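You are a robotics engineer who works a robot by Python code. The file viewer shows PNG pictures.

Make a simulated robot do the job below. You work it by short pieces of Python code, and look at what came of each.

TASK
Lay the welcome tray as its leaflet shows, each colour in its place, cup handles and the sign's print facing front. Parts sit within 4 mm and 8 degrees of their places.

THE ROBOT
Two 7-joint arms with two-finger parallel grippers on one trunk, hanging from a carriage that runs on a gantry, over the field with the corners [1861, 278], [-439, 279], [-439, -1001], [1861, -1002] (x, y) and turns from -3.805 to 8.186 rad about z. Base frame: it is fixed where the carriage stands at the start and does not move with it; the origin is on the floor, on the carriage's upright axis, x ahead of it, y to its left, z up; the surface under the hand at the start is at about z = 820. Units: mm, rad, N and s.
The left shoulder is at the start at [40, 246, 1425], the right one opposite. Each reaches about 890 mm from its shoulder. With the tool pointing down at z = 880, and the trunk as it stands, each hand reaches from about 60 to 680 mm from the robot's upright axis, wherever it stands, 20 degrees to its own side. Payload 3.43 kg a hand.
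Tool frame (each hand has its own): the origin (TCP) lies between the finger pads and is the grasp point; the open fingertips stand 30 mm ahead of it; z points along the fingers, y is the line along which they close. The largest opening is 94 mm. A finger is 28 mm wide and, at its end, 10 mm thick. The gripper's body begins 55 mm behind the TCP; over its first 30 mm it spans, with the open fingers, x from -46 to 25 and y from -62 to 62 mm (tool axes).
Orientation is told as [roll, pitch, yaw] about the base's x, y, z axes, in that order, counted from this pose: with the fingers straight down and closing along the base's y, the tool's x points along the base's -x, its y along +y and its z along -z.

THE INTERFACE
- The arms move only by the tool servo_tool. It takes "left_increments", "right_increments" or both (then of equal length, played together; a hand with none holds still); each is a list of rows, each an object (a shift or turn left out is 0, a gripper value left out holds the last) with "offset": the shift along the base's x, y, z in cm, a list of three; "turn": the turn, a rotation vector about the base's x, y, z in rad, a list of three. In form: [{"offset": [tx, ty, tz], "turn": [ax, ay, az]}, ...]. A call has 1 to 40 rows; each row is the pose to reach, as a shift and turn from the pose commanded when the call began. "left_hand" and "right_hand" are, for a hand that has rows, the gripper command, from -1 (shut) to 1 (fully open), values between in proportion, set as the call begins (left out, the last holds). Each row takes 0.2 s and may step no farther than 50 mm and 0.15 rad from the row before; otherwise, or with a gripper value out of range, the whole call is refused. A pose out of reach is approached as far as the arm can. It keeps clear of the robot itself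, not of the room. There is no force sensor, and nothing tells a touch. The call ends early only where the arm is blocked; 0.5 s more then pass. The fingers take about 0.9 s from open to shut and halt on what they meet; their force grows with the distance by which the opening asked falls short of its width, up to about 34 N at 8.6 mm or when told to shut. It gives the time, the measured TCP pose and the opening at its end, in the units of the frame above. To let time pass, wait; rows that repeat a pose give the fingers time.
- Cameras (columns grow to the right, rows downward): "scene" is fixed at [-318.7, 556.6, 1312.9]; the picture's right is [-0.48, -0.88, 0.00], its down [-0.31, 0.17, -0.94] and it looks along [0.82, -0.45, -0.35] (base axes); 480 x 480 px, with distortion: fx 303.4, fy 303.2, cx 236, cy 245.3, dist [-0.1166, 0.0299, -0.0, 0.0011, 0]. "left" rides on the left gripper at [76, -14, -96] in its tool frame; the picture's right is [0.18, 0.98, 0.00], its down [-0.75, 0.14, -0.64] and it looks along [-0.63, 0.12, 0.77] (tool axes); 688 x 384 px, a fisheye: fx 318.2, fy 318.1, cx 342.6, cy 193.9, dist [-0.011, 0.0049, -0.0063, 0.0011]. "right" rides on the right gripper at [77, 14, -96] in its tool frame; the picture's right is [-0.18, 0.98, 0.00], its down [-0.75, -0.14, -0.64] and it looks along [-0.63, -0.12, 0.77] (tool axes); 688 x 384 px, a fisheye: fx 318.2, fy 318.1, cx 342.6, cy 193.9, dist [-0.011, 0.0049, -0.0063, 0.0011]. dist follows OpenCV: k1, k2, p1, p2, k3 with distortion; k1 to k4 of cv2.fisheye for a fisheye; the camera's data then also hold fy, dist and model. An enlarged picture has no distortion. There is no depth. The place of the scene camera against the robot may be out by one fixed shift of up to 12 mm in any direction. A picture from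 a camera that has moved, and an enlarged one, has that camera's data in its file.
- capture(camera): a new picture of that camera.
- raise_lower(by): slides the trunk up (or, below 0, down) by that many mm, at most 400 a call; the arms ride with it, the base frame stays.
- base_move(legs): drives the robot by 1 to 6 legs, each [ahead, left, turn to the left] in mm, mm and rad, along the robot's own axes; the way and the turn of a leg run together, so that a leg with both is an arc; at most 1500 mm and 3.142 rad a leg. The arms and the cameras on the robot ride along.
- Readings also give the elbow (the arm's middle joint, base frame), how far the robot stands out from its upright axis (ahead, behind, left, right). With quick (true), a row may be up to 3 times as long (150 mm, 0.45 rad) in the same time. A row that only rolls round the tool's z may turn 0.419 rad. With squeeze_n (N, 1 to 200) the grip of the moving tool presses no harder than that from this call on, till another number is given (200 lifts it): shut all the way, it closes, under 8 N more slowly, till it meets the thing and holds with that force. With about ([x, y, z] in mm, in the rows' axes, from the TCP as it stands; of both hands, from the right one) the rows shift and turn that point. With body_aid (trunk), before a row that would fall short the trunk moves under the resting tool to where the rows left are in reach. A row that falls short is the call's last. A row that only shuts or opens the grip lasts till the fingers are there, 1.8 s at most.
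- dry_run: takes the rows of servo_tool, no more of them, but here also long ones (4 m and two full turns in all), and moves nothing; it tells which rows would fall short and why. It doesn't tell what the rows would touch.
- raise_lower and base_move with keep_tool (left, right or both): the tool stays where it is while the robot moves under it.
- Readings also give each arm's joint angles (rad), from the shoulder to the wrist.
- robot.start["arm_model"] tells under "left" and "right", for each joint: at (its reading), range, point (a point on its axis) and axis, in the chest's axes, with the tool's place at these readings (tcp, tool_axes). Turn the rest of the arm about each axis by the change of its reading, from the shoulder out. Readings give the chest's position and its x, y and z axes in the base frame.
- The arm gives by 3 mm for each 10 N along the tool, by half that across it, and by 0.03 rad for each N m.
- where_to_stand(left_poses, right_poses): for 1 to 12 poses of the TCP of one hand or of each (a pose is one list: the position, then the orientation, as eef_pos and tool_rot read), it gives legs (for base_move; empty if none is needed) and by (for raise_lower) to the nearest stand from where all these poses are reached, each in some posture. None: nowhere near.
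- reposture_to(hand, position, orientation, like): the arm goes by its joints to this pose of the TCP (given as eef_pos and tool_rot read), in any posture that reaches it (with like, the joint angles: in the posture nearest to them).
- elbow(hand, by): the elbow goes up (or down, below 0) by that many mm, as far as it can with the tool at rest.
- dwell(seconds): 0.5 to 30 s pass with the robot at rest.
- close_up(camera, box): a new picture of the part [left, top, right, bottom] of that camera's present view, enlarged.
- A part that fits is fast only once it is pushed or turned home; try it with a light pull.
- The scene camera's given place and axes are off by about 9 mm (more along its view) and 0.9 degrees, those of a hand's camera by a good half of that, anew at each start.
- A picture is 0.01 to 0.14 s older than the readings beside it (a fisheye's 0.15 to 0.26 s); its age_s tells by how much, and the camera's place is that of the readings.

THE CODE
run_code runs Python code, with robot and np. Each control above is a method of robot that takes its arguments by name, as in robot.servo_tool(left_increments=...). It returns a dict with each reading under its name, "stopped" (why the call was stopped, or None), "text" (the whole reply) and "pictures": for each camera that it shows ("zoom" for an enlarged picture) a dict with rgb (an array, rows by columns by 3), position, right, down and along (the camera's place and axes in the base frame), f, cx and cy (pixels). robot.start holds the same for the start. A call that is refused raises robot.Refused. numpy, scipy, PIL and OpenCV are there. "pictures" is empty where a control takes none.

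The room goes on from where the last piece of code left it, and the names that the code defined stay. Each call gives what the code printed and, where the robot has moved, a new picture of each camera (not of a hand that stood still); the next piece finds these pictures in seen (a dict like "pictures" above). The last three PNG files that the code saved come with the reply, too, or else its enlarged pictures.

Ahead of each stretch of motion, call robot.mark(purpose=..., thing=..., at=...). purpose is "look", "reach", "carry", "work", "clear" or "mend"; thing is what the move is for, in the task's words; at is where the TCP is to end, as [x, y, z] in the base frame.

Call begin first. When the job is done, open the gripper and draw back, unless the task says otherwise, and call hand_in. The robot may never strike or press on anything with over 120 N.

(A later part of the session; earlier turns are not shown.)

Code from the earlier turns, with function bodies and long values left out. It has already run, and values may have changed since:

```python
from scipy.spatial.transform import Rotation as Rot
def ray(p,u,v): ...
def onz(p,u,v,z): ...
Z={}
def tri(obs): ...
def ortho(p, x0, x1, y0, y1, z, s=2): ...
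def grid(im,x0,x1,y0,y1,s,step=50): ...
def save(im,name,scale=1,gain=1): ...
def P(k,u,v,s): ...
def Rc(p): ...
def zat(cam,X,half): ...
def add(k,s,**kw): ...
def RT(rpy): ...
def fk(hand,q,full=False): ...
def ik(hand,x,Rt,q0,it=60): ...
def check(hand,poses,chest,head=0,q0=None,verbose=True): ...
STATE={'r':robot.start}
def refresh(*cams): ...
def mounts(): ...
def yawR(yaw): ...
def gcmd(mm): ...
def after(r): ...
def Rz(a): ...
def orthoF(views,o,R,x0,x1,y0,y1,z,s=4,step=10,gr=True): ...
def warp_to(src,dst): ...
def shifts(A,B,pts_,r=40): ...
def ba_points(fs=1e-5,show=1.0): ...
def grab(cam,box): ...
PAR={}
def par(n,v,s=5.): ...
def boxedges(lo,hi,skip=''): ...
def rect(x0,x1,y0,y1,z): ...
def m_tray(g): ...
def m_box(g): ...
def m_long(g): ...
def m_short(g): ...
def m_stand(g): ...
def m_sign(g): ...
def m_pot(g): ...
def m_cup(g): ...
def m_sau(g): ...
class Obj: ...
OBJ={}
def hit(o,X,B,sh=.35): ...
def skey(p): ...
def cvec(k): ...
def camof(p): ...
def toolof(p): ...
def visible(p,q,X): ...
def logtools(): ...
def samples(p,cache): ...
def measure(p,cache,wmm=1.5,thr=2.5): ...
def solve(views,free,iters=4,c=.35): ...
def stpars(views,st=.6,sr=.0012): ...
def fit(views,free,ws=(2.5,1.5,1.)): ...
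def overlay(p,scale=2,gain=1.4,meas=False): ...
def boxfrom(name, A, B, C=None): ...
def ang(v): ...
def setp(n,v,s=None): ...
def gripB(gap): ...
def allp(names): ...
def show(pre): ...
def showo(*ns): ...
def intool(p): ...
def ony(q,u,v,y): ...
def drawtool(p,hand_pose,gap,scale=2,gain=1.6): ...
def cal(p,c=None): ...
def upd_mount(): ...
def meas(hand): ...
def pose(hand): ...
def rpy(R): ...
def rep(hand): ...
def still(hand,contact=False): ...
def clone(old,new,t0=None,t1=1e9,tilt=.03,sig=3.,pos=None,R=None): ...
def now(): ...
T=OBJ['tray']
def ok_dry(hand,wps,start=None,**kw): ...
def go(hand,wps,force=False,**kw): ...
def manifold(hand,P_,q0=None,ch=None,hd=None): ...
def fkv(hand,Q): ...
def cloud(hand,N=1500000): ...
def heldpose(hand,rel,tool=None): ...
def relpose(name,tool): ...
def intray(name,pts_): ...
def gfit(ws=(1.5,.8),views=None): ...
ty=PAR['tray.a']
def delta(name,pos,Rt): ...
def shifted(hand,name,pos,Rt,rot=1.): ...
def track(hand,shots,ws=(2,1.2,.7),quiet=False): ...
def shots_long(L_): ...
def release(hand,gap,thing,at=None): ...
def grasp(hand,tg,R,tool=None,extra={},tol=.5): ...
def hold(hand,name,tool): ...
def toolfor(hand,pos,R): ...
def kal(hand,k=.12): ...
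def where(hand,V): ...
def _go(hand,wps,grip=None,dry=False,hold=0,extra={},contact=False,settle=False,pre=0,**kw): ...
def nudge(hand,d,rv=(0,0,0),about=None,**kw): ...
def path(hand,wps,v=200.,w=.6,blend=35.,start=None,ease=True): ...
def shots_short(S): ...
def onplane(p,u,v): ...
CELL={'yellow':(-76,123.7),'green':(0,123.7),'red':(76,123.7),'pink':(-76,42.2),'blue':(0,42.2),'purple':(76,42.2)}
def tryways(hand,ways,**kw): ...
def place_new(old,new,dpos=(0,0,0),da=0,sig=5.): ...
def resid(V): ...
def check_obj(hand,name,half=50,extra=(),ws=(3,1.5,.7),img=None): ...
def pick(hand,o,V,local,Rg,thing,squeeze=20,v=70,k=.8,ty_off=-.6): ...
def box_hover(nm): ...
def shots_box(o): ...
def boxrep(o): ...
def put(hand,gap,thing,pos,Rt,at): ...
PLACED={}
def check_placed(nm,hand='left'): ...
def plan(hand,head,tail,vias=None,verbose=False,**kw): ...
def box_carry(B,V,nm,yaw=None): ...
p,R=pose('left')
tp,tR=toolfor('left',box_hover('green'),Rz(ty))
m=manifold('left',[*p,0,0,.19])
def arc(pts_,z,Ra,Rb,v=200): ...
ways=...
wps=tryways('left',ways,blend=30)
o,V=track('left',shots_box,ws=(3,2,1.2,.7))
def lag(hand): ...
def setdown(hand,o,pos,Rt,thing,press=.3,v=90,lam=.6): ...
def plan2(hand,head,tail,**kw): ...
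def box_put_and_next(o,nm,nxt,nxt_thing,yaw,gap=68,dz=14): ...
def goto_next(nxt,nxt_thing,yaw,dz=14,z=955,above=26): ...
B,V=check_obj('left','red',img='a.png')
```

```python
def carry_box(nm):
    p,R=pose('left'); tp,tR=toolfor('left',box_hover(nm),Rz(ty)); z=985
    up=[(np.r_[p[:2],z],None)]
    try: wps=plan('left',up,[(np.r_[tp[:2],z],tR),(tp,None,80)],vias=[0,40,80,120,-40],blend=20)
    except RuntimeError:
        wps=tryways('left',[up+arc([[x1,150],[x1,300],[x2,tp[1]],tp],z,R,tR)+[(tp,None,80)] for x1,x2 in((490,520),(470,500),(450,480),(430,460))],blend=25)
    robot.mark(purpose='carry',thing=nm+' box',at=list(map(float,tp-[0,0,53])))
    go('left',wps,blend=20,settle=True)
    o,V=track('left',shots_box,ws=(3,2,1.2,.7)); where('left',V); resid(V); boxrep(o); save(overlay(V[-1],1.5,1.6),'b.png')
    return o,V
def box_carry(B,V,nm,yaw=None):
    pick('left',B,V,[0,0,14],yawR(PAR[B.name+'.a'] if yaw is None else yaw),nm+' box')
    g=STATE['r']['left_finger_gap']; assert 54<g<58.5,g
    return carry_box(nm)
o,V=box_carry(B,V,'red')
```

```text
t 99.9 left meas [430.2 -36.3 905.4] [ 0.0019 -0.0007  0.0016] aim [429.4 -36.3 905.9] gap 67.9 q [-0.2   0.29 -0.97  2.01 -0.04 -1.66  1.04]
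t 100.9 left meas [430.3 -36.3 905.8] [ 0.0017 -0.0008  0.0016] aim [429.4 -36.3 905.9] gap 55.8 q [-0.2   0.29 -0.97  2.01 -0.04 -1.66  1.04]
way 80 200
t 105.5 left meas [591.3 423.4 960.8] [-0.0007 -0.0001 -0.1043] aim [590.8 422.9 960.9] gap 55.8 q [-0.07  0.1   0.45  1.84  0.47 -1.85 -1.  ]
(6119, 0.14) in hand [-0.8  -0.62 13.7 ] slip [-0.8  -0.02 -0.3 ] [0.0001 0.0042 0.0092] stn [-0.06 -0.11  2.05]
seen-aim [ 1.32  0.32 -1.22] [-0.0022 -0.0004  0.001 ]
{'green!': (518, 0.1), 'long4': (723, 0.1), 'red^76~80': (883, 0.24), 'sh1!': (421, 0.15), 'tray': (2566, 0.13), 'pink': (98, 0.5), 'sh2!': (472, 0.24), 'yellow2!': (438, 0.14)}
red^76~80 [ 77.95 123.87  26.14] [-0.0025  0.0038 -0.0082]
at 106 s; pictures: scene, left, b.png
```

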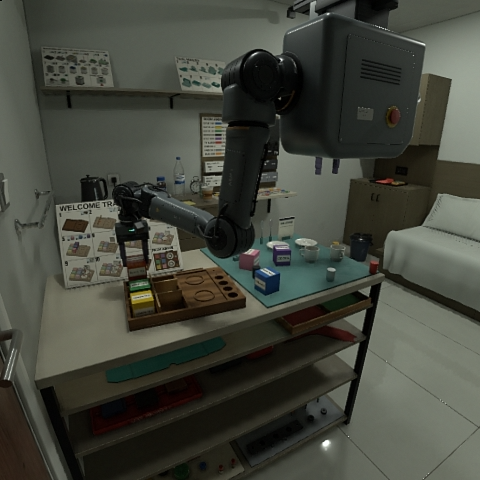

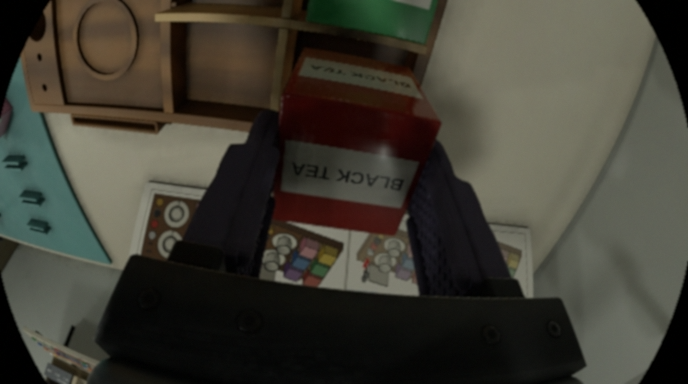

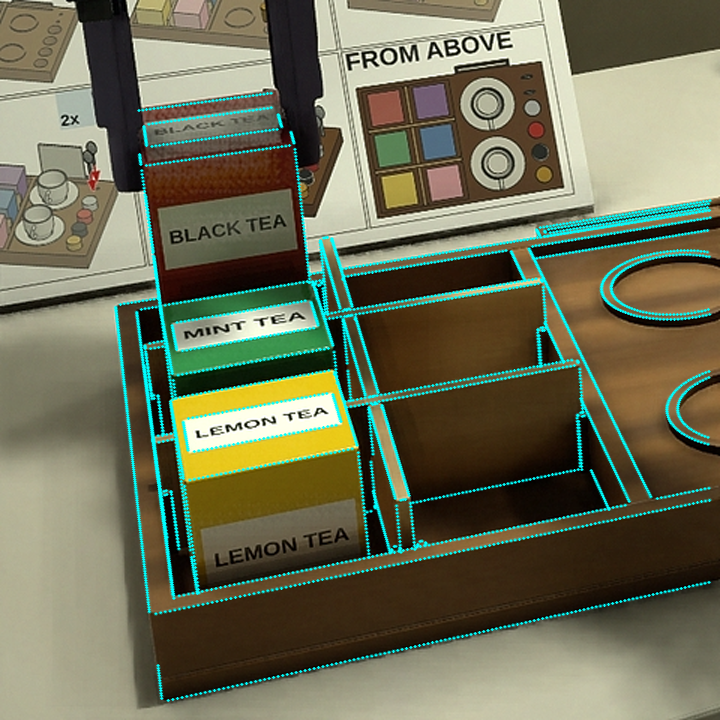

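```python
setdown('left',o,T.W([CELL['red'][0]-.3,CELL['red'][1],PAR['Tzf']+PAR['Bh']]),Rz(ty),'red box',lam=.3); p,R=pose('left')
PLACED['red']=put('left',68,'red box',T.W([*CELL['red'],PAR['Tzf']+PAR['Bh']]),Rz(ty),p+[0,0,45])
tg=OBJ['pink'].W([0,0,14]); z=955
wps=plan2('left',[(np.r_[p[:2],z],None,150)],[(np.r_[tg[:2],z],yawR(PAR['pink.a'])),(tg+[0,0,26],None,80)],blend=20,w=.7)
robot.mark(purpose='reach',thing='pink box',at=list(map(float,tg)))
go('left',wps,blend=20,w=.7,settle=True)
B,V=check_obj('left','pink',img='a.png'); check_placed('red')
```

```text
t 107.2 left meas [589.1 423.4 907.8] [ 0.0066 -0.006  -0.0936] aim [588.6 422.8 908.4] gap 55.8 q [-0.06  0.04  0.49  1.72  0.46 -1.69 -1.05]
t 108.0 left meas [589.1 423.3 907.8] [ 0.0065 -0.006  -0.0936] aim [588.6 422.8 908.4] gap 68.0 q [-0.06  0.03  0.49  1.72  0.46 -1.69 -1.05]
way 0 200
t 113.6 left meas [599.    3.  932.2] [-0.0024 -0.002  -2.4965] aim [599.5   3.1 932.3] gap 68.0 q [-0.08 -0.02 -0.47  1.82 -0.25 -1.77 -1.79]
pink^84 (1379, 0.12) moved [-0.27  0.01 -0.26] -0.0019
{'pink^84': (952, 0.1), 'purple': (109, 0.08), 'blue': (204, 0.13), 'tray': (114, 0.18)}
seen-aim [ 0.99 -0.87 -0.05] [-0.      0.0009  0.0018]
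red! [ 75.97 124.96 -25.73] [0.     0.     0.0174]
at 114 s; pictures: scene, left, a.png
```

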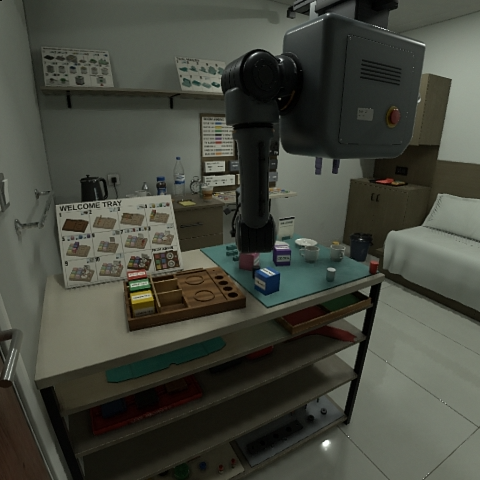

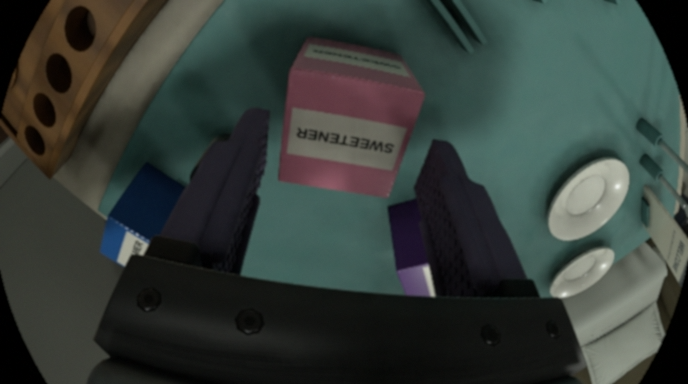

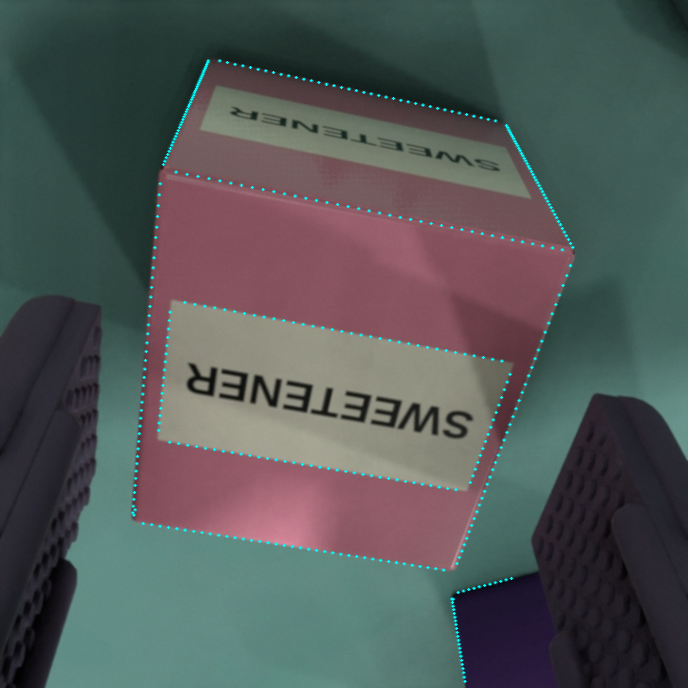

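```python
Z['L84sau']=zat('left',[[690,-205,835]],62); Z['L84sp']=zat('left',[[802,-200,880]],60); zat('left',[[690,-345,835]],62); zat('left',[[802,-315,880]],70)
save(Z['L84sau']['rgb'],'c.png',1.3,1.3)
def carry_box(nm):
    p,R=pose('left'); tp,tR=toolfor('left',box_hover(nm),Rz(ty)); z=985
    up=[(np.r_[p[:2],z],None)]; kw=dict(blend=20,w=.7)
    try: wps=plan('left',up,[(np.r_[tp[:2],z],tR),(tp,None,80)],vias=[0,40,80,120,-40],**kw)
    except RuntimeError:
        wps=tryways('left',[up+arc([[x1,100],[x1,220],[x2,tp[1]-15],tp],z,R,tR)+[(tp,None,80)] for x1,x2 in((490,520),(470,500),(450,480),(430,460))],**kw)
    robot.mark(purpose='carry',thing=nm+' box',at=list(map(float,tp-[0,0,53])))
    go('left',wps,settle=True,**kw)
    o,V=track('left',shots_box,ws=(3,2,1.2,.7)); where('left',V); resid(V); boxrep(o); save(overlay(V[-1],1.5,1.6),'b.png')
    return o,V
o,V=box_carry(B,V,'pink')
```

```text
t 114.9 left meas [599.1   5.7 905.9] [-0.0031 -0.0015 -2.497 ] aim [598.9   3.4 906.1] gap 68.0 q [-0.08  0.   -0.47  1.76 -0.26 -1.7  -1.78]
t 116.0 left meas [599.6   5.4 905.4] [-0.001  -0.0013 -2.5055] aim [598.9   3.4 906.1] gap 55.9 q [-0.08  0.   -0.47  1.76 -0.26 -1.7  -1.78]
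way 0 200
t 121.5 left meas [430.8 358.6 962.1] [ 0.0017  0.0048 -0.1063] aim [430.9 357.9 961.1] gap 55.9 q [-0.52 -0.15  0.47  2.27  0.57 -1.78 -1.15]
(5914, 0.166) in hand [-1.28 -0.53 13.74] slip [-1.28  0.07 -0.26] [ 0.0048 -0.0016  0.0057] stn [-0.09  0.42  1.82]
seen-aim [ 1.14  1.12 -0.01] [ 0.0027  0.0056 -0.0012]
{'green!': (230, 0.09), 'long4': (376, 0.1), 'pink^84~88': (972, 0.19), 'red!': (214, 0.07), 'sh1!': (167, 0.13), 'tray': (2992, 0.19), 'yellow2!': (571, 0.17), 'blue': (193, 0.19), 'purple': (120, 0.19), 'sh2!': (79, 0.12)}
pink^84~88 [-73.99  43.43  27.47] [-0.0018  0.0046 -0.007 ]
at 122 s; pictures: scene, left, c.png, b.png
```

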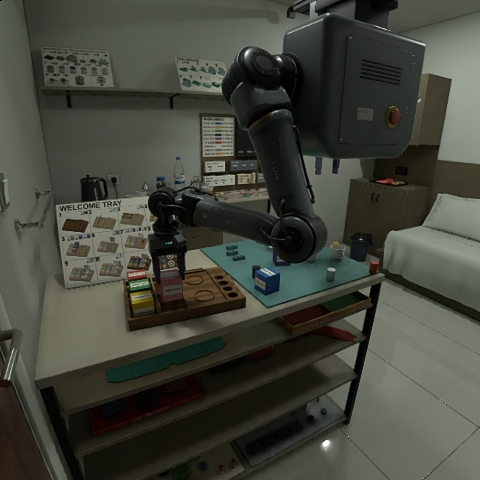

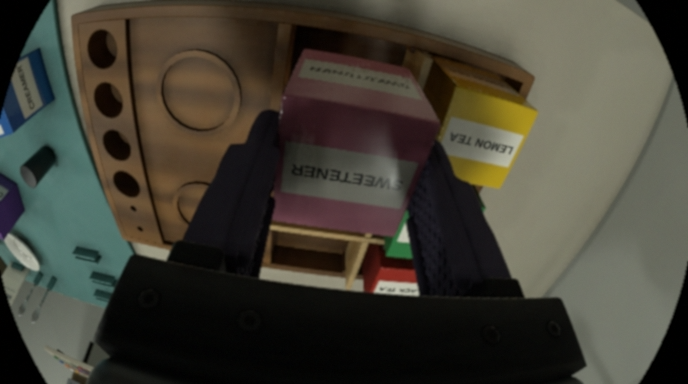

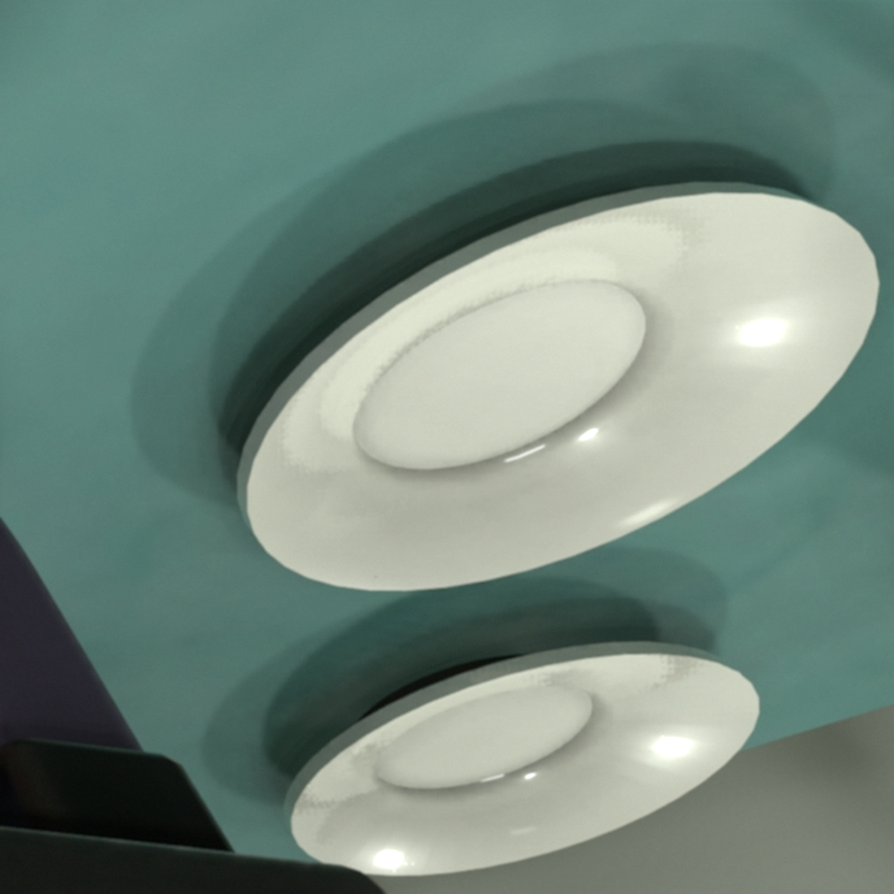

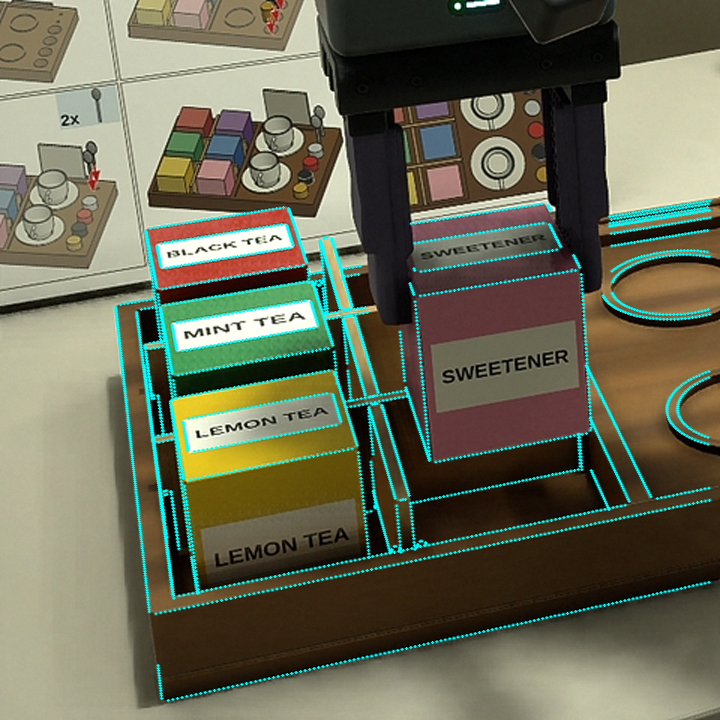

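```python
def box_put(o,nm):
    pos=T.W([*CELL[nm],PAR['Tzf']+PAR['Bh']]); setdown('left',o,pos,Rz(ty),nm+' box',lam=.3); p,R=pose('left')
    PLACED[nm]=put('left',68,nm+' box',pos,Rz(ty),p+[0,0,45])
def goto_next(nxt,nxt_thing,yaw,dz=14,z=955,above=26):
    p,R=pose('left'); tg=OBJ[nxt].W([0,0,dz]); kw=dict(blend=20,w=.7)
    wps=plan2('left',[(np.r_[p[:2],z],None,150)],[(np.r_[tg[:2],z],yawR(yaw)),(tg+[0,0,above],None,80)],**kw)
    robot.mark(purpose='reach',thing=nxt_thing,at=list(map(float,tg)))
    go('left',wps,settle=True,**kw)
box_put(o,'pink'); goto_next('blue','blue box',PAR['blue.a'])
B,V=check_obj('left','blue',img='a.png'); check_placed('pink')
```

```text
t 123.2 left meas [428.7 358.3 908.1] [-0.0001  0.0001 -0.0995] aim [428.8 357.  907.6] gap 55.9 q [-0.46 -0.19  0.45  2.1   0.85 -1.63 -1.44]
t 124.2 left meas [428.3 358.1 906.9] [ 0.003  -0.0026 -0.0985] aim [428.8 357.  907.6] gap 67.8 q [-0.46 -0.19  0.46  2.1   0.84 -1.62 -1.44]
way 0 200
t 128.7 left meas [418.   42.3 932.6] [ 0.0023 -0.0039  1.6736] aim [418.4  42.2 932.3] gap 67.8 q [-0.17  0.54 -1.13  2.21  0.64 -1.68  2.23]
blue^92 (1674, 0.113) moved [-0.22 -0.02  0.09] -0.0001
{'blue^92': (1093, 0.1), 'tray': (516, 0.16), 'purple': (65, 0.1)}
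seen-aim [-0.38 -0.57  0.34] [ 0.0034  0.0032 -0.0045]
pink! [-76.02  42.66 -25.73] [0.     0.     0.0122]
at 129 s; pictures: scene, left, a.png
```

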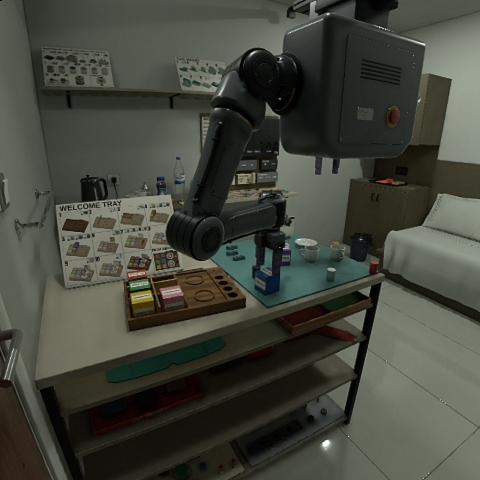

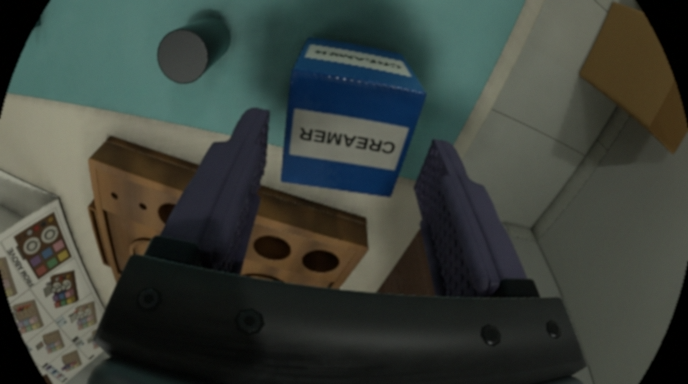

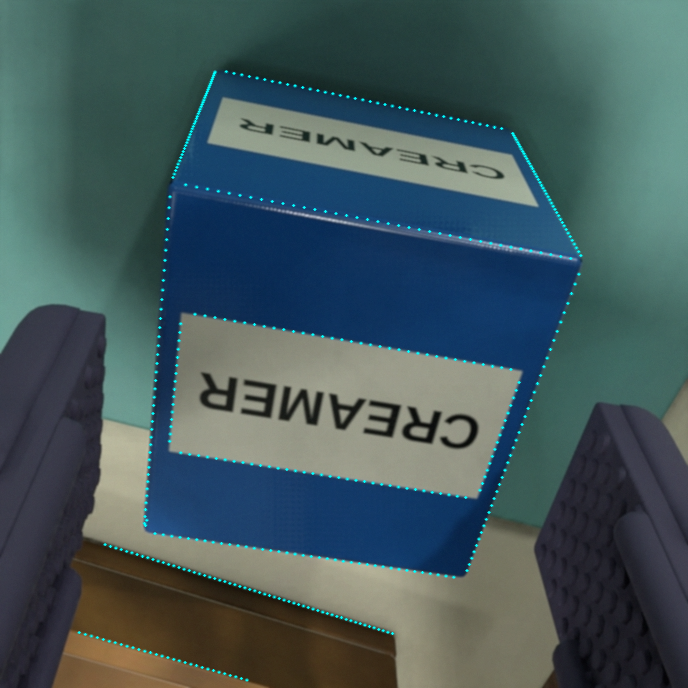

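```python
Z['L92pot']=zat('left',[[510,40,850]],35)
o,V=box_carry(B,V,'blue')
```

```text
t 130.1 left meas [418.4  42.7 906.1] [-0.0045 -0.0003  1.6817] aim [418.   42.5 906.1] gap 67.8 q [-0.23  0.5  -1.07  2.14  0.66 -1.6   2.16]
t 131.2 left meas [418.2  43.3 907. ] [-0.0039  0.0035  1.6817] aim [418.   42.5 906.1] gap 56.1 q [-0.24  0.5  -1.06  2.14  0.66 -1.6   2.14]
no: left hand would fall short: row 11, 12, 13, 14, 15, 16, 17, 18, 19 (row 11: the arm would meet the robot's body; short by 12.0 mm and 0.035 rad; another posture of the arm reaches the last pose; with 
no: left hand would fall short: row 12, 13, 14, 15, 16, 17, 18, 19 (row 12: the arm would meet the robot's body; short by 23.0 mm and 0.087 rad; another posture of the arm reaches the last pose; with body
no: left hand would fall short: row 12, 13, 14, 15, 16, 17, 18, 19 (row 12: the arm would meet the robot's body; short by 22.0 mm and 0.087 rad; another posture of the arm reaches the last pose; with body
no: left hand would fall short: row 12, 13, 14, 15, 16, 17, 18, 19 (row 12: the arm would meet the robot's body; short by 9.0 mm and 0.035 rad; another posture of the arm reaches the last pose; with body_
Traceback (most recent call last):
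  File "code75", line 3, in <module>
    o,V=box_carry(B,V,'blue')
        ~~~~~~~~~^^^^^^^^^^^^
  File "code71", line 15, in box_carry
    return carry_box(nm)
  File "code73", line 9, in carry_box
    wps=tryways('left',[up+arc([[x1,100],[x1,220],[x2,tp[1]-15],tp],z,R,tR)+[(tp,None,80)] for x1,x2 in((490,520),(470,500),(450,480),(430,460))],**kw)
  File "code59", line 8, in tryways
    raise RuntimeError('no way')
RuntimeError: no way
at 131 s; pictures: scene, left, 705_zoom.png
```

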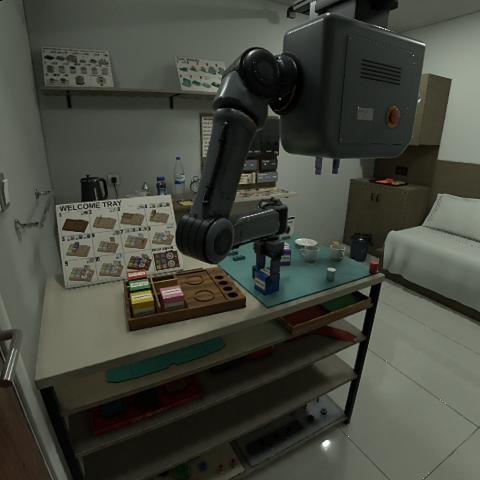

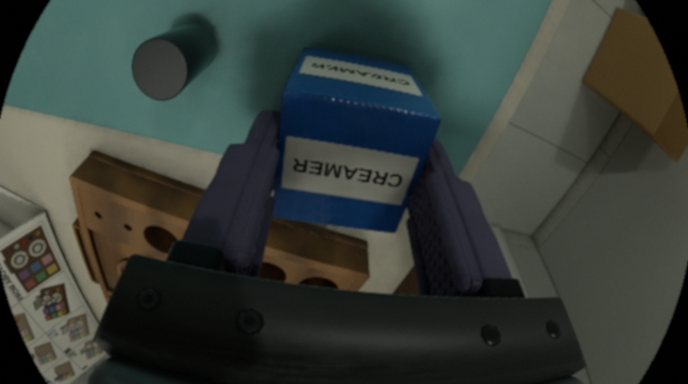

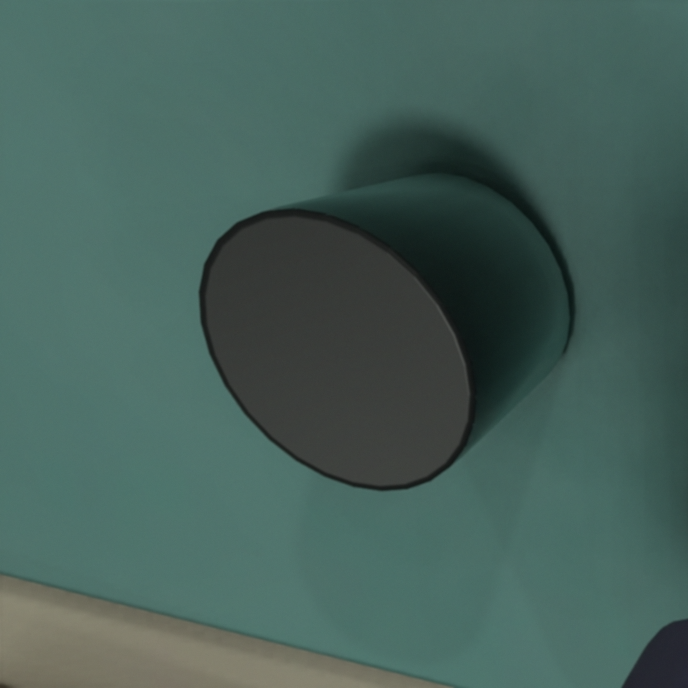

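```python
p,R=pose('left'); tp,tR=toolfor('left',box_hover('blue'),Rz(ty)); kw=dict(blend=20,w=.7)
def Ry_(a): return Rz(a)@tR
ways=[]
for z in(968,985):
  for via,dy in [([455,110],0),([440,110],0),([470,150],-.3),([450,150],-.3),([440,120],-.5),([430,150],-.6)]:
    ways.append([(np.r_[p[:2],935],None),(np.r_[via,z],Ry_(dy)),(np.r_[T.W([0,-60,0])[:2],z],Ry_(dy*.4)),(np.r_[tp[:2],z],tR),(tp,None,80)])
for w_ in ways: print(np.round(w_[1][0]),np.round(rpy(w_[1][1])[2],2),ok_dry('left',w_,**kw)[1][:70])
for P_ in [[506,350,961,0,0,ty],[506,350,908,0,0,ty]]:
    m=manifold('left',P_); print(np.round(P_,2))
    for q,e in m[::max(1,len(m)//8)]+m[-1:]: print('   ',np.round(q,2),np.round(e))
```

```text
[455 110 968] -0.11 every row is in reach
[440 110 968] -0.11 every row is in reach
[470 150 968] -0.41 every row is in reach
[450 150 968] -0.41 every row is in reach
[440 120 968] -0.61 every row is in reach
[430 150 968] -0.71 every row is in reach
[455 110 985] -0.11 left hand would fall short: row 17, 18, 19, 20, 21, 22, 23, 24 (row 17
[440 110 985] -0.11 left hand would fall short: row 18, 19, 20, 21, 22, 23, 24 (row 18: th
[470 150 985] -0.41 left hand would fall short: row 18, 19, 20, 21, 22, 23, 24 (row 18: th
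[450 150 985] -0.41 left hand would fall short: row 19, 20, 21 (row 19: the arm would meet
[440 120 985] -0.61 every row is in reach
[430 150 985] -0.71 every row is in reach
[506.   350.   961.     0.     0.    -0.11]
    [-0.06 -0.4   0.95  2.14 -0.73 -1.85 -0.39] [ 284.   88. 1102.]
    [-0.15 -0.35  0.82  2.15 -0.5  -1.83 -0.49] [ 256.  103. 1099.]
    [-0.23 -0.28  0.7   2.16 -0.27 -1.81 -0.59] [ 233.  122. 1097.]
    [-0.29 -0.21  0.58  2.16 -0.03 -1.81 -0.7 ] [ 213.  144. 1096.]
    [-0.35 -0.09  0.44  2.16  0.29 -1.81 -0.84] [ 194.  179. 1097.]
    [-0.38  0.01  0.34  2.15  0.53 -1.83 -0.94] [ 185.  209. 1099.]
    [-0.39  0.11  0.24  2.14  0.77 -1.85 -1.04] [ 182.  242. 1103.]
    [-0.4   0.23  0.14  2.12  1.01 -1.89 -1.14] [ 184.  277. 1110.]
    [-0.39  0.36  0.03  2.1   1.24 -1.93 -1.22] [ 191.  315. 1120.]
    [-0.37  0.49 -0.08  2.07  1.46 -1.99 -1.28] [ 203.  354. 1134.]
    [-0.37  0.49 -0.08  2.07  1.46 -1.99 -1.28] [ 203.  354. 1134.]
[506.   350.   908.     0.     0.    -0.11]
    [ 0.11 -0.37  1.2   1.91 -1.44 -1.8   0.11] [ 330.  101. 1102.]
    [-0.03 -0.35  1.03  1.95 -1.14 -1.74 -0.03] [ 290.  107. 1097.]
    [-0.13 -0.32  0.89  1.99 -0.84 -1.69 -0.21] [ 259.  113. 1096.]
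    [-0.22 -0.28  0.76  2.01 -0.52 -1.67 -0.4 ] [ 235.  122. 1097.]
    [-0.28 -0.24  0.64  2.02 -0.2  -1.66 -0.59] [ 216.  134. 1097.]
    [-0.33 -0.16  0.5   2.02  0.2  -1.66 -0.83] [ 201.  156. 1097.]
    [-0.34 -0.09  0.39  2.01  0.52 -1.67 -1.02] [ 196.  178. 1097.]
    [-0.34 -0.    0.28  1.99  0.84 -1.7  -1.21] [ 197.  205. 1096.]
    [-0.33  0.11  0.17  1.95  1.16 -1.74 -1.39] [ 203.  237. 1097.]
    [-0.32  0.2   0.07  1.92  1.39 -1.79 -1.51] [ 209.  267. 1101.]
at 131 s; pictures: scene
```

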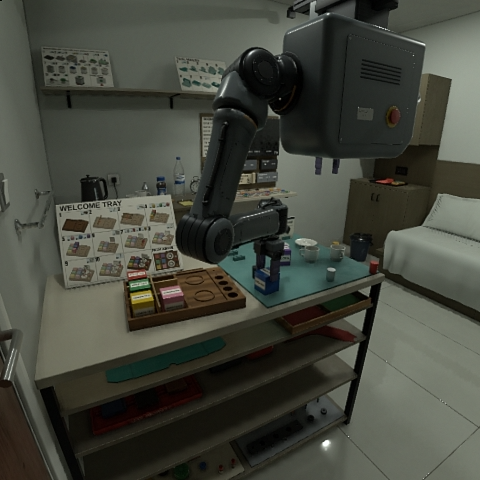

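```python
wps=tryways('left',[w_+[(tp-[0,0,53],None,90)] for w_ in ways],**kw)[:-1]
robot.mark(purpose='carry',thing='blue box',at=list(map(float,tp-[0,0,53])))
go('left',wps,settle=True,**kw)
o,V=track('left',shots_box,ws=(3,2,1.2,.7)); where('left',V); resid(V); boxrep(o); save(overlay(V[-1],1.5,1.6),'b.png')
```

```text
t 136.6 left meas [507.1 349.  961.4] [ 0.0055 -0.0025 -0.0994] aim [506.6 349.7 961. ] gap 56.1 q [-0.38  0.01  0.33  2.15  0.55 -1.82 -0.93]
(6828, 0.147) in hand [ 0.19 -0.44 14.59] slip [0.19 0.16 0.59] [ 0.0048 -0.0064  0.0113] stn [-0.1   0.54  2.08]
seen-aim [ 2.12 -0.16 -0.02] [ 0.0046 -0.0011  0.0031]
{'blue^92~96': (929, 0.21), 'green!': (463, 0.15), 'long4': (488, 0.08), 'pink!': (735, 0.14), 'red!': (252, 0.07), 'sh2!': (420, 0.24), 'tray': (2826, 0.14), 'yellow2!': (586, 0.14), 'purple': (84, 0.18), 'sh1!': (45, 0.14)}
blue^92~96 [ 2.5  42.23 26.52] [ 0.0005 -0.0077 -0.0076]
at 137 s; pictures: scene, left, b.png
```

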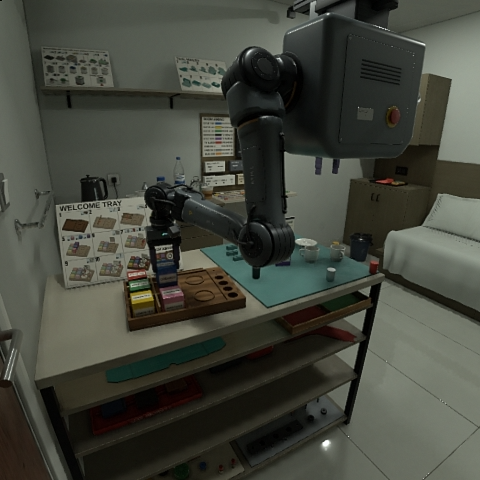

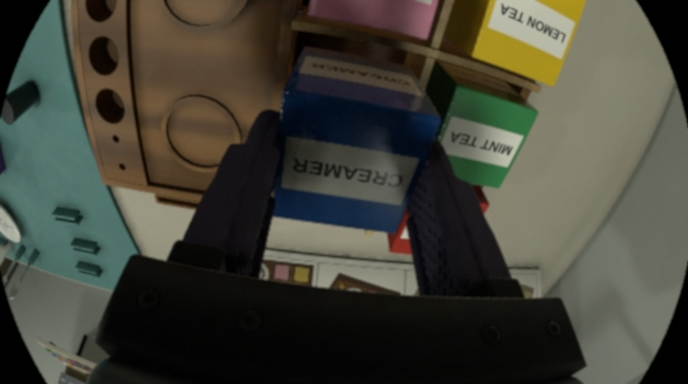

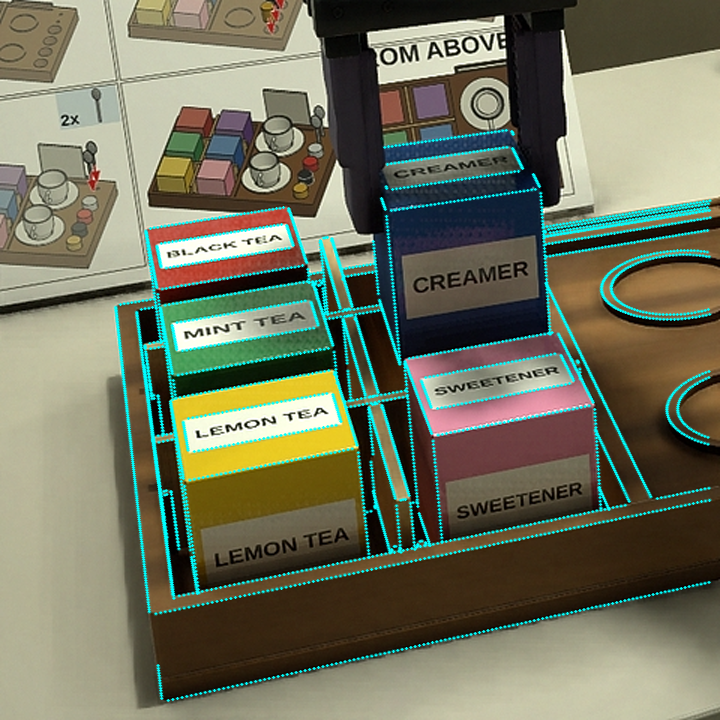

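```python
box_put(o,'blue'); goto_next('purple','purple box',PAR['purple.a'])
B,V=check_obj('left','purple',img='a.png'); check_placed('blue')
```

```text
t 138.4 left meas [506.  350.4 909.2] [ 0.0005  0.0088 -0.1014] aim [505.3 349.7 908.5] gap 56.1 q [-0.35 -0.07  0.37  2.01  0.54 -1.68 -1.01]
t 139.1 left meas [506.  350.2 909.1] [ 0.0005  0.0077 -0.1014] aim [505.3 349.7 908.5] gap 68.1 q [-0.35 -0.07  0.37  2.01  0.54 -1.68 -1.01]
way 0 200
t 144.1 left meas [ 575.8 -131.   931.9] [ 0.0027  0.0005 -0.381 ] aim [ 575.6 -130.9  932.2] gap 68.1 q [ 0.1  -0.1  -0.87  1.6   0.07 -1.74  0.42]
purple^100 (1128, 0.101) moved [-0.59  0.42  0.35] 0.0
{'purple^100': (1128, 0.1)}
seen-aim [0.58 0.83 0.66] [ 0.0021 -0.0008  0.0024]
blue! [ -0.96  42.84 -25.73] [0.    0.    0.009]
at 144 s; pictures: scene, left, a.png
```

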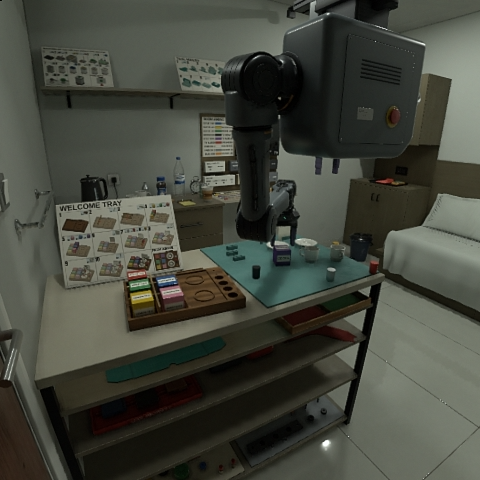

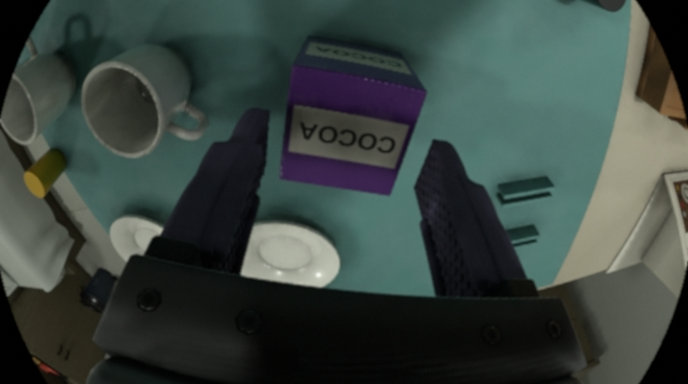

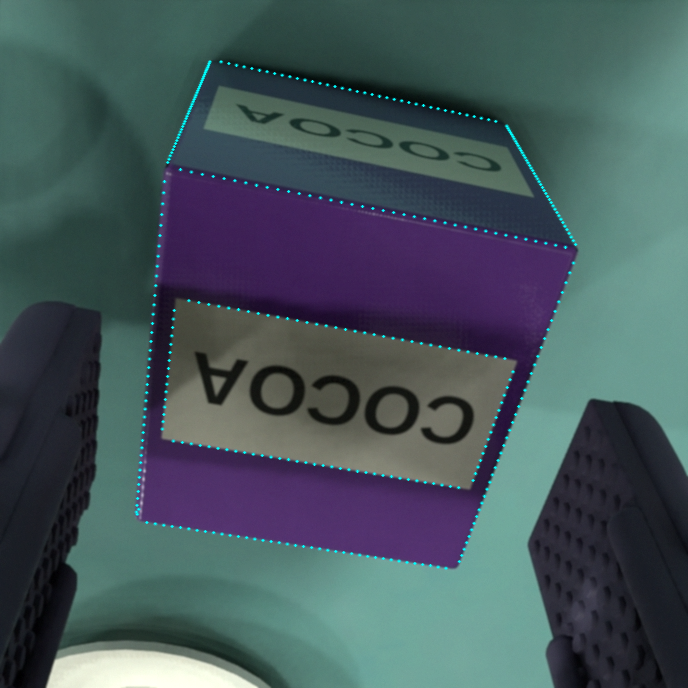

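```python
Z['L100cup']=zat('left',[[545,-228,860]],60); zat('left',[[500,-345,860]],55); zat('left',[[690,-205,835]],62); zat('left',[[570,-405,850]],35)
save(Z['L100cup']['rgb'],'c.png',1.2,1.3)
pick('left',B,V,[0,0,14],yawR(PAR[B.name+'.a']),'purple box')
g=STATE['r']['left_finger_gap']; assert 54<g<58.5,g
p,R=pose('left'); tp,tR=toolfor('left',box_hover('purple'),Rz(ty)); kw=dict(blend=25,w=.7); z=966
ways=[]
for xo,dy in [(76,-.25),(76,-.5),(50,-.5),(76,-.8),(20,-.5),(-20,-.5),(-20,-.8)]:
    ways.append([(np.r_[p[:2],945],None),(np.r_[T.W([xo,-170,0])[:2],z],Ry_(dy)),(np.r_[T.W([max(xo,55),-50,0])[:2],z],Ry_(dy*.5)),(np.r_[tp[:2],z],tR),(tp,None,80)])
wps=tryways('left',[w_+[(tp-[0,0,53],None,90)] for w_ in ways],**kw)[:-1]; print(np.round([w_[0] for w_ in wps]))
robot.mark(purpose='carry',thing='purple box',at=list(map(float,tp-[0,0,53])))
go('left',wps,settle=True,**kw)
o,V=track('left',shots_box,ws=(3,2,1.2,.7)); where('left',V); resid(V); boxrep(o); save(overlay(V[-1],1.5,1.6),'b.png')
```

```text
t 145.5 left meas [ 574.  -130.5  906. ] [ 0.0029  0.0015 -0.3806] aim [ 574.6 -130.5  906.1] gap 68.1 q [ 0.09 -0.1  -0.87  1.53  0.07 -1.66  0.42]
t 146.7 left meas [ 574.1 -130.6  906.1] [ 0.0033  0.0027 -0.3825] aim [ 574.6 -130.5  906.1] gap 55.6 q [ 0.09 -0.1  -0.87  1.53  0.07 -1.67  0.42]
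no: left hand would fall short: row 8, 9, 10, 11, 12, 13, 14, 15, 16, 17 (row 8: the arm would meet the robot's body; short by 38.0 mm and 0.0 rad; another posture of the arm reaches the last pose; with b
no: left hand would fall short: row 6, 7, 8, 9, 10, 11, 12, 13, 14, 15, 16 (row 6: the arm would meet the robot's body; short by 12.0 mm and 0.017 rad; another posture of the arm reaches the last pose; wi
no: left hand would fall short: row 7, 8, 9, 10, 11, 12, 13, 14, 15, 16 (row 7: the arm would meet the robot's body; short by 37.0 mm and 0.035 rad; another posture of the arm reaches the last pose; with 
no: left hand would fall short: row 5, 6, 7, 8, 9, 10, 11, 12, 13, 14, 15, 16, 17 (row 5: the arm would meet the robot's body; short by 9.0 mm and 0.017 rad; another posture of the arm reaches the last po
no: left hand would fall short: row 7, 8, 9, 10, 11, 12, 13, 14, 15, 16 (row 7: the arm would meet the robot's body; short by 19.0 mm and 0.017 rad; another posture of the arm reaches the last pose; with 
[[ 575. -131.  945.]
 [ 464.  140.  966.]
 [ 551.  252.  966.]
 [ 582.  342.  966.]
 [ 582.  342.  961.]]
t 150.9 left meas [582.3 343.  960. ] [-0.0001 -0.0022 -0.1096] aim [582.1 342.  960.9] gap 55.6 q [-0.18  0.    0.34  2.    0.26 -1.84 -0.7 ]
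(7104, 0.139) in hand [-0.66 -0.51 13.92] slip [-0.66  0.09 -0.08] [ 0.0074 -0.0014  0.0125] stn [-0.7   0.65  0.77]
seen-aim [ 1.08  0.6  -0.42] [-0.0023 -0.0035 -0.0065]
{'blue!': (664, 0.11), 'green!': (479, 0.09), 'long4': (541, 0.09), 'purple^100~104': (924, 0.2), 'red!': (490, 0.14), 'sh1!': (376, 0.22), 'tray': (2432, 0.15), 'pink!': (536, 0.12), 'sh2!': (228, 0.22), 'yellow2!': (434, 0.12)}
purple^100~104 [78.13 42.41 26.64] [-0.0096 -0.0053 -0.0193]
at 151 s; pictures: scene, left, c.png, b.png
```

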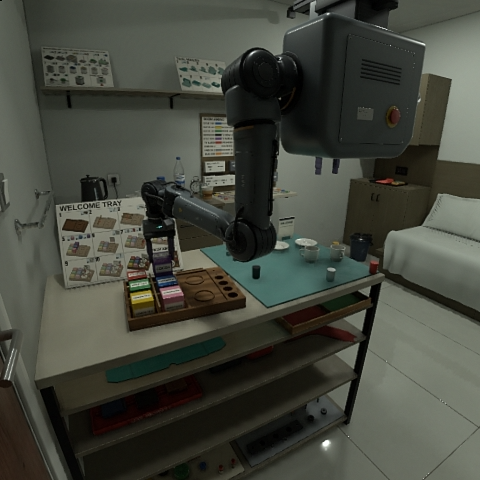

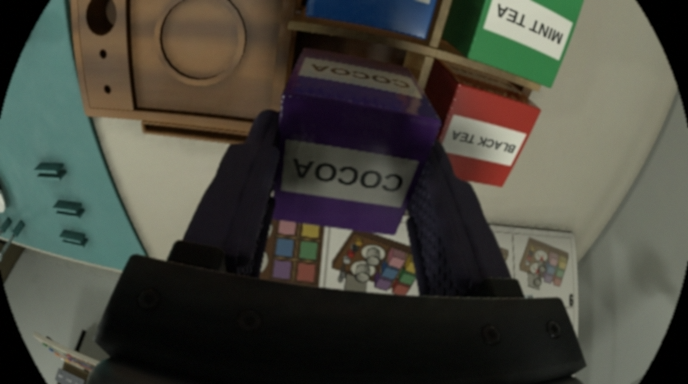

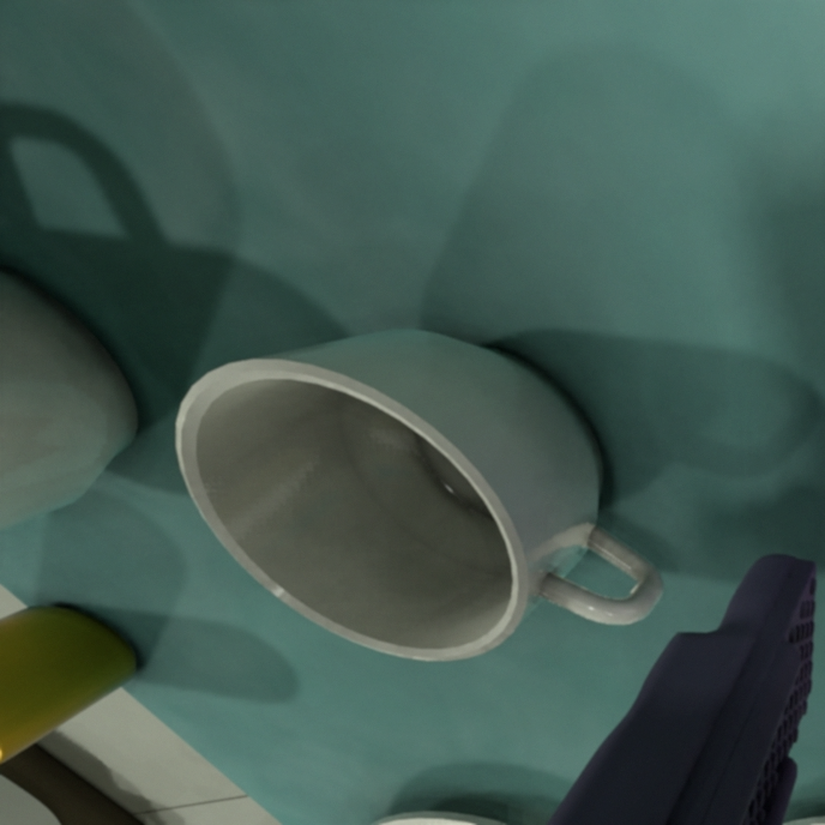

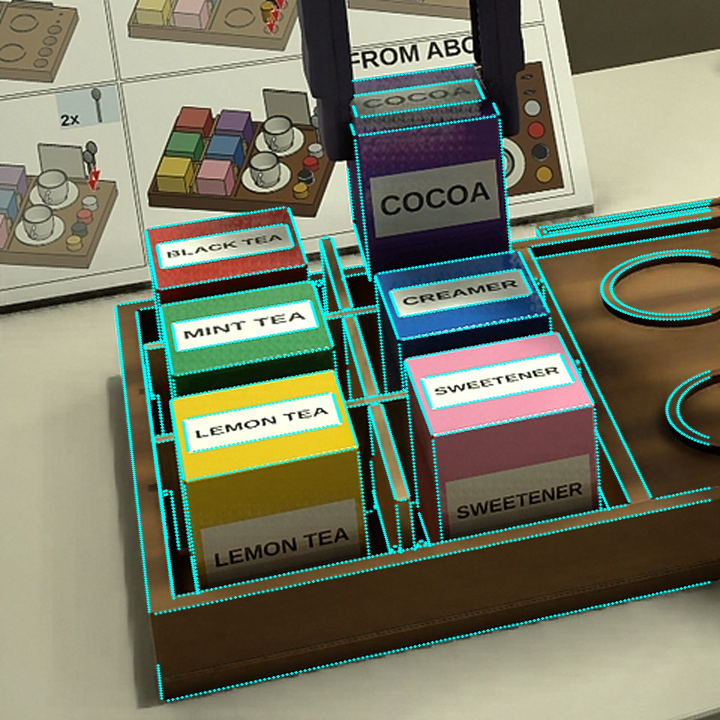

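```python
zat('left',[T.W([124,-60,0])],55)
box_put(o,'purple')
for k,v in dict(Gw=90,Gt=4,Gh=120,Pr=15,Ph=42,Cr=31,Cri=28,Ch=55,Ur=50,Ut=3).items(): par(k,v,4)
def V_(k): return camof(Z[k])
def trz(*a): return tri([(V_(k),(u+.5)/s-.5,(v+.5)/s-.5) for k,u,v,s in a])
zm=826.8
print('sign bottom',onz(V_('Ssau'),219/2.5,497/2.5,zm),onz(V_('Ssau'),738/2.5,403/2.5,zm))
print('sign top R',trz(('L0c',343,1267,2),('R3c',22,1028,1.5)))
q=V_('L0c'); print([np.round(q['position']+ray(q,u/2,v/2)*(799.5-q['position'][0])/ray(q,u/2,v/2)[0],1) for u,v in[(343,1267),(553,1297)]])
print('yellow pot',trz(('R0b',99,1060,2),('R0a',708,593,2)),onz(V_('R0b'),99/2,1060/2,868))
print('black',trz(('L0c',1235,613,2),('R0a',1122,468,2),('L92pot',336,349,1)))
print('silver',onz(V_('R0a'),930/2,331/2,868),'red',onz(V_('R0a'),702/2,337/2,868))
print('cup1',trz(('R0b',686,870,2),('L100cup',351,510,1.2)),'cup2',onz(V_('R0b'),286/2,792/2,882))
print('sau1',trz(('L0c',763,1080,2),('L84sau',562,391,1.3),('R3c',240,795,1.5)),'sau2',trz(('L0c',413,952,2),('Rsau',512,571,1.5)))
im=ortho(camof(Z['R0a']),280,880,-450,100,868,1.6); save(grid(im,280,880,-450,100,1.6),'a.png',1,1.3)
```

```text
t 152.7 left meas [580.9 341.  908.7] [ 0.009   0.002  -0.0931] aim [580.7 341.3 908.1] gap 55.6 q [-0.19 -0.03  0.34  1.88  0.26 -1.69 -0.69]
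t 153.7 left meas [580.9 341.1 908.5] [ 0.0089  0.002  -0.0931] aim [580.7 341.3 908.1] gap 67.9 q [-0.19 -0.03  0.34  1.88  0.26 -1.69 -0.7 ]
sign bottom [ 800.36184677 -277.2574193   826.8       ] [ 799.33199085 -366.39605818  826.8       ]
sign top R (array([ 799.17891726, -366.15524615,  935.11695888]), [1.9, 1.9])
[array([ 799.5, -362.7,  937.9]), array([ 799.5, -276.4,  937.4])]
yellow pot (array([ 386.90663708, -405.88700024, 1269.59075509]), [0.0, 0.0]) [ 563.98403693 -412.59236543  868.        ]
black (array([508.8982747 ,  27.91073916, 870.44717865]), [0.7, 0.7, 1.2])
silver [ 368.33818669 -192.17274893  868.        ] red [ 335.22004249 -382.45734298  868.        ]
cup1 (array([ 532.41722021, -249.46315746,  883.24885594]), [1.5, 1.5]) cup2 [ 494.56686925 -353.53359075  882.        ]
sau1 (array([ 714.44725415, -212.02958268,  843.10529399]), [3.9, 6.5, 3.1]) sau2 (array([ 681.98172682, -351.13201087,  845.0937856 ]), [0.9, 0.9])
at 154 s; pictures: scene, left, a.png
```

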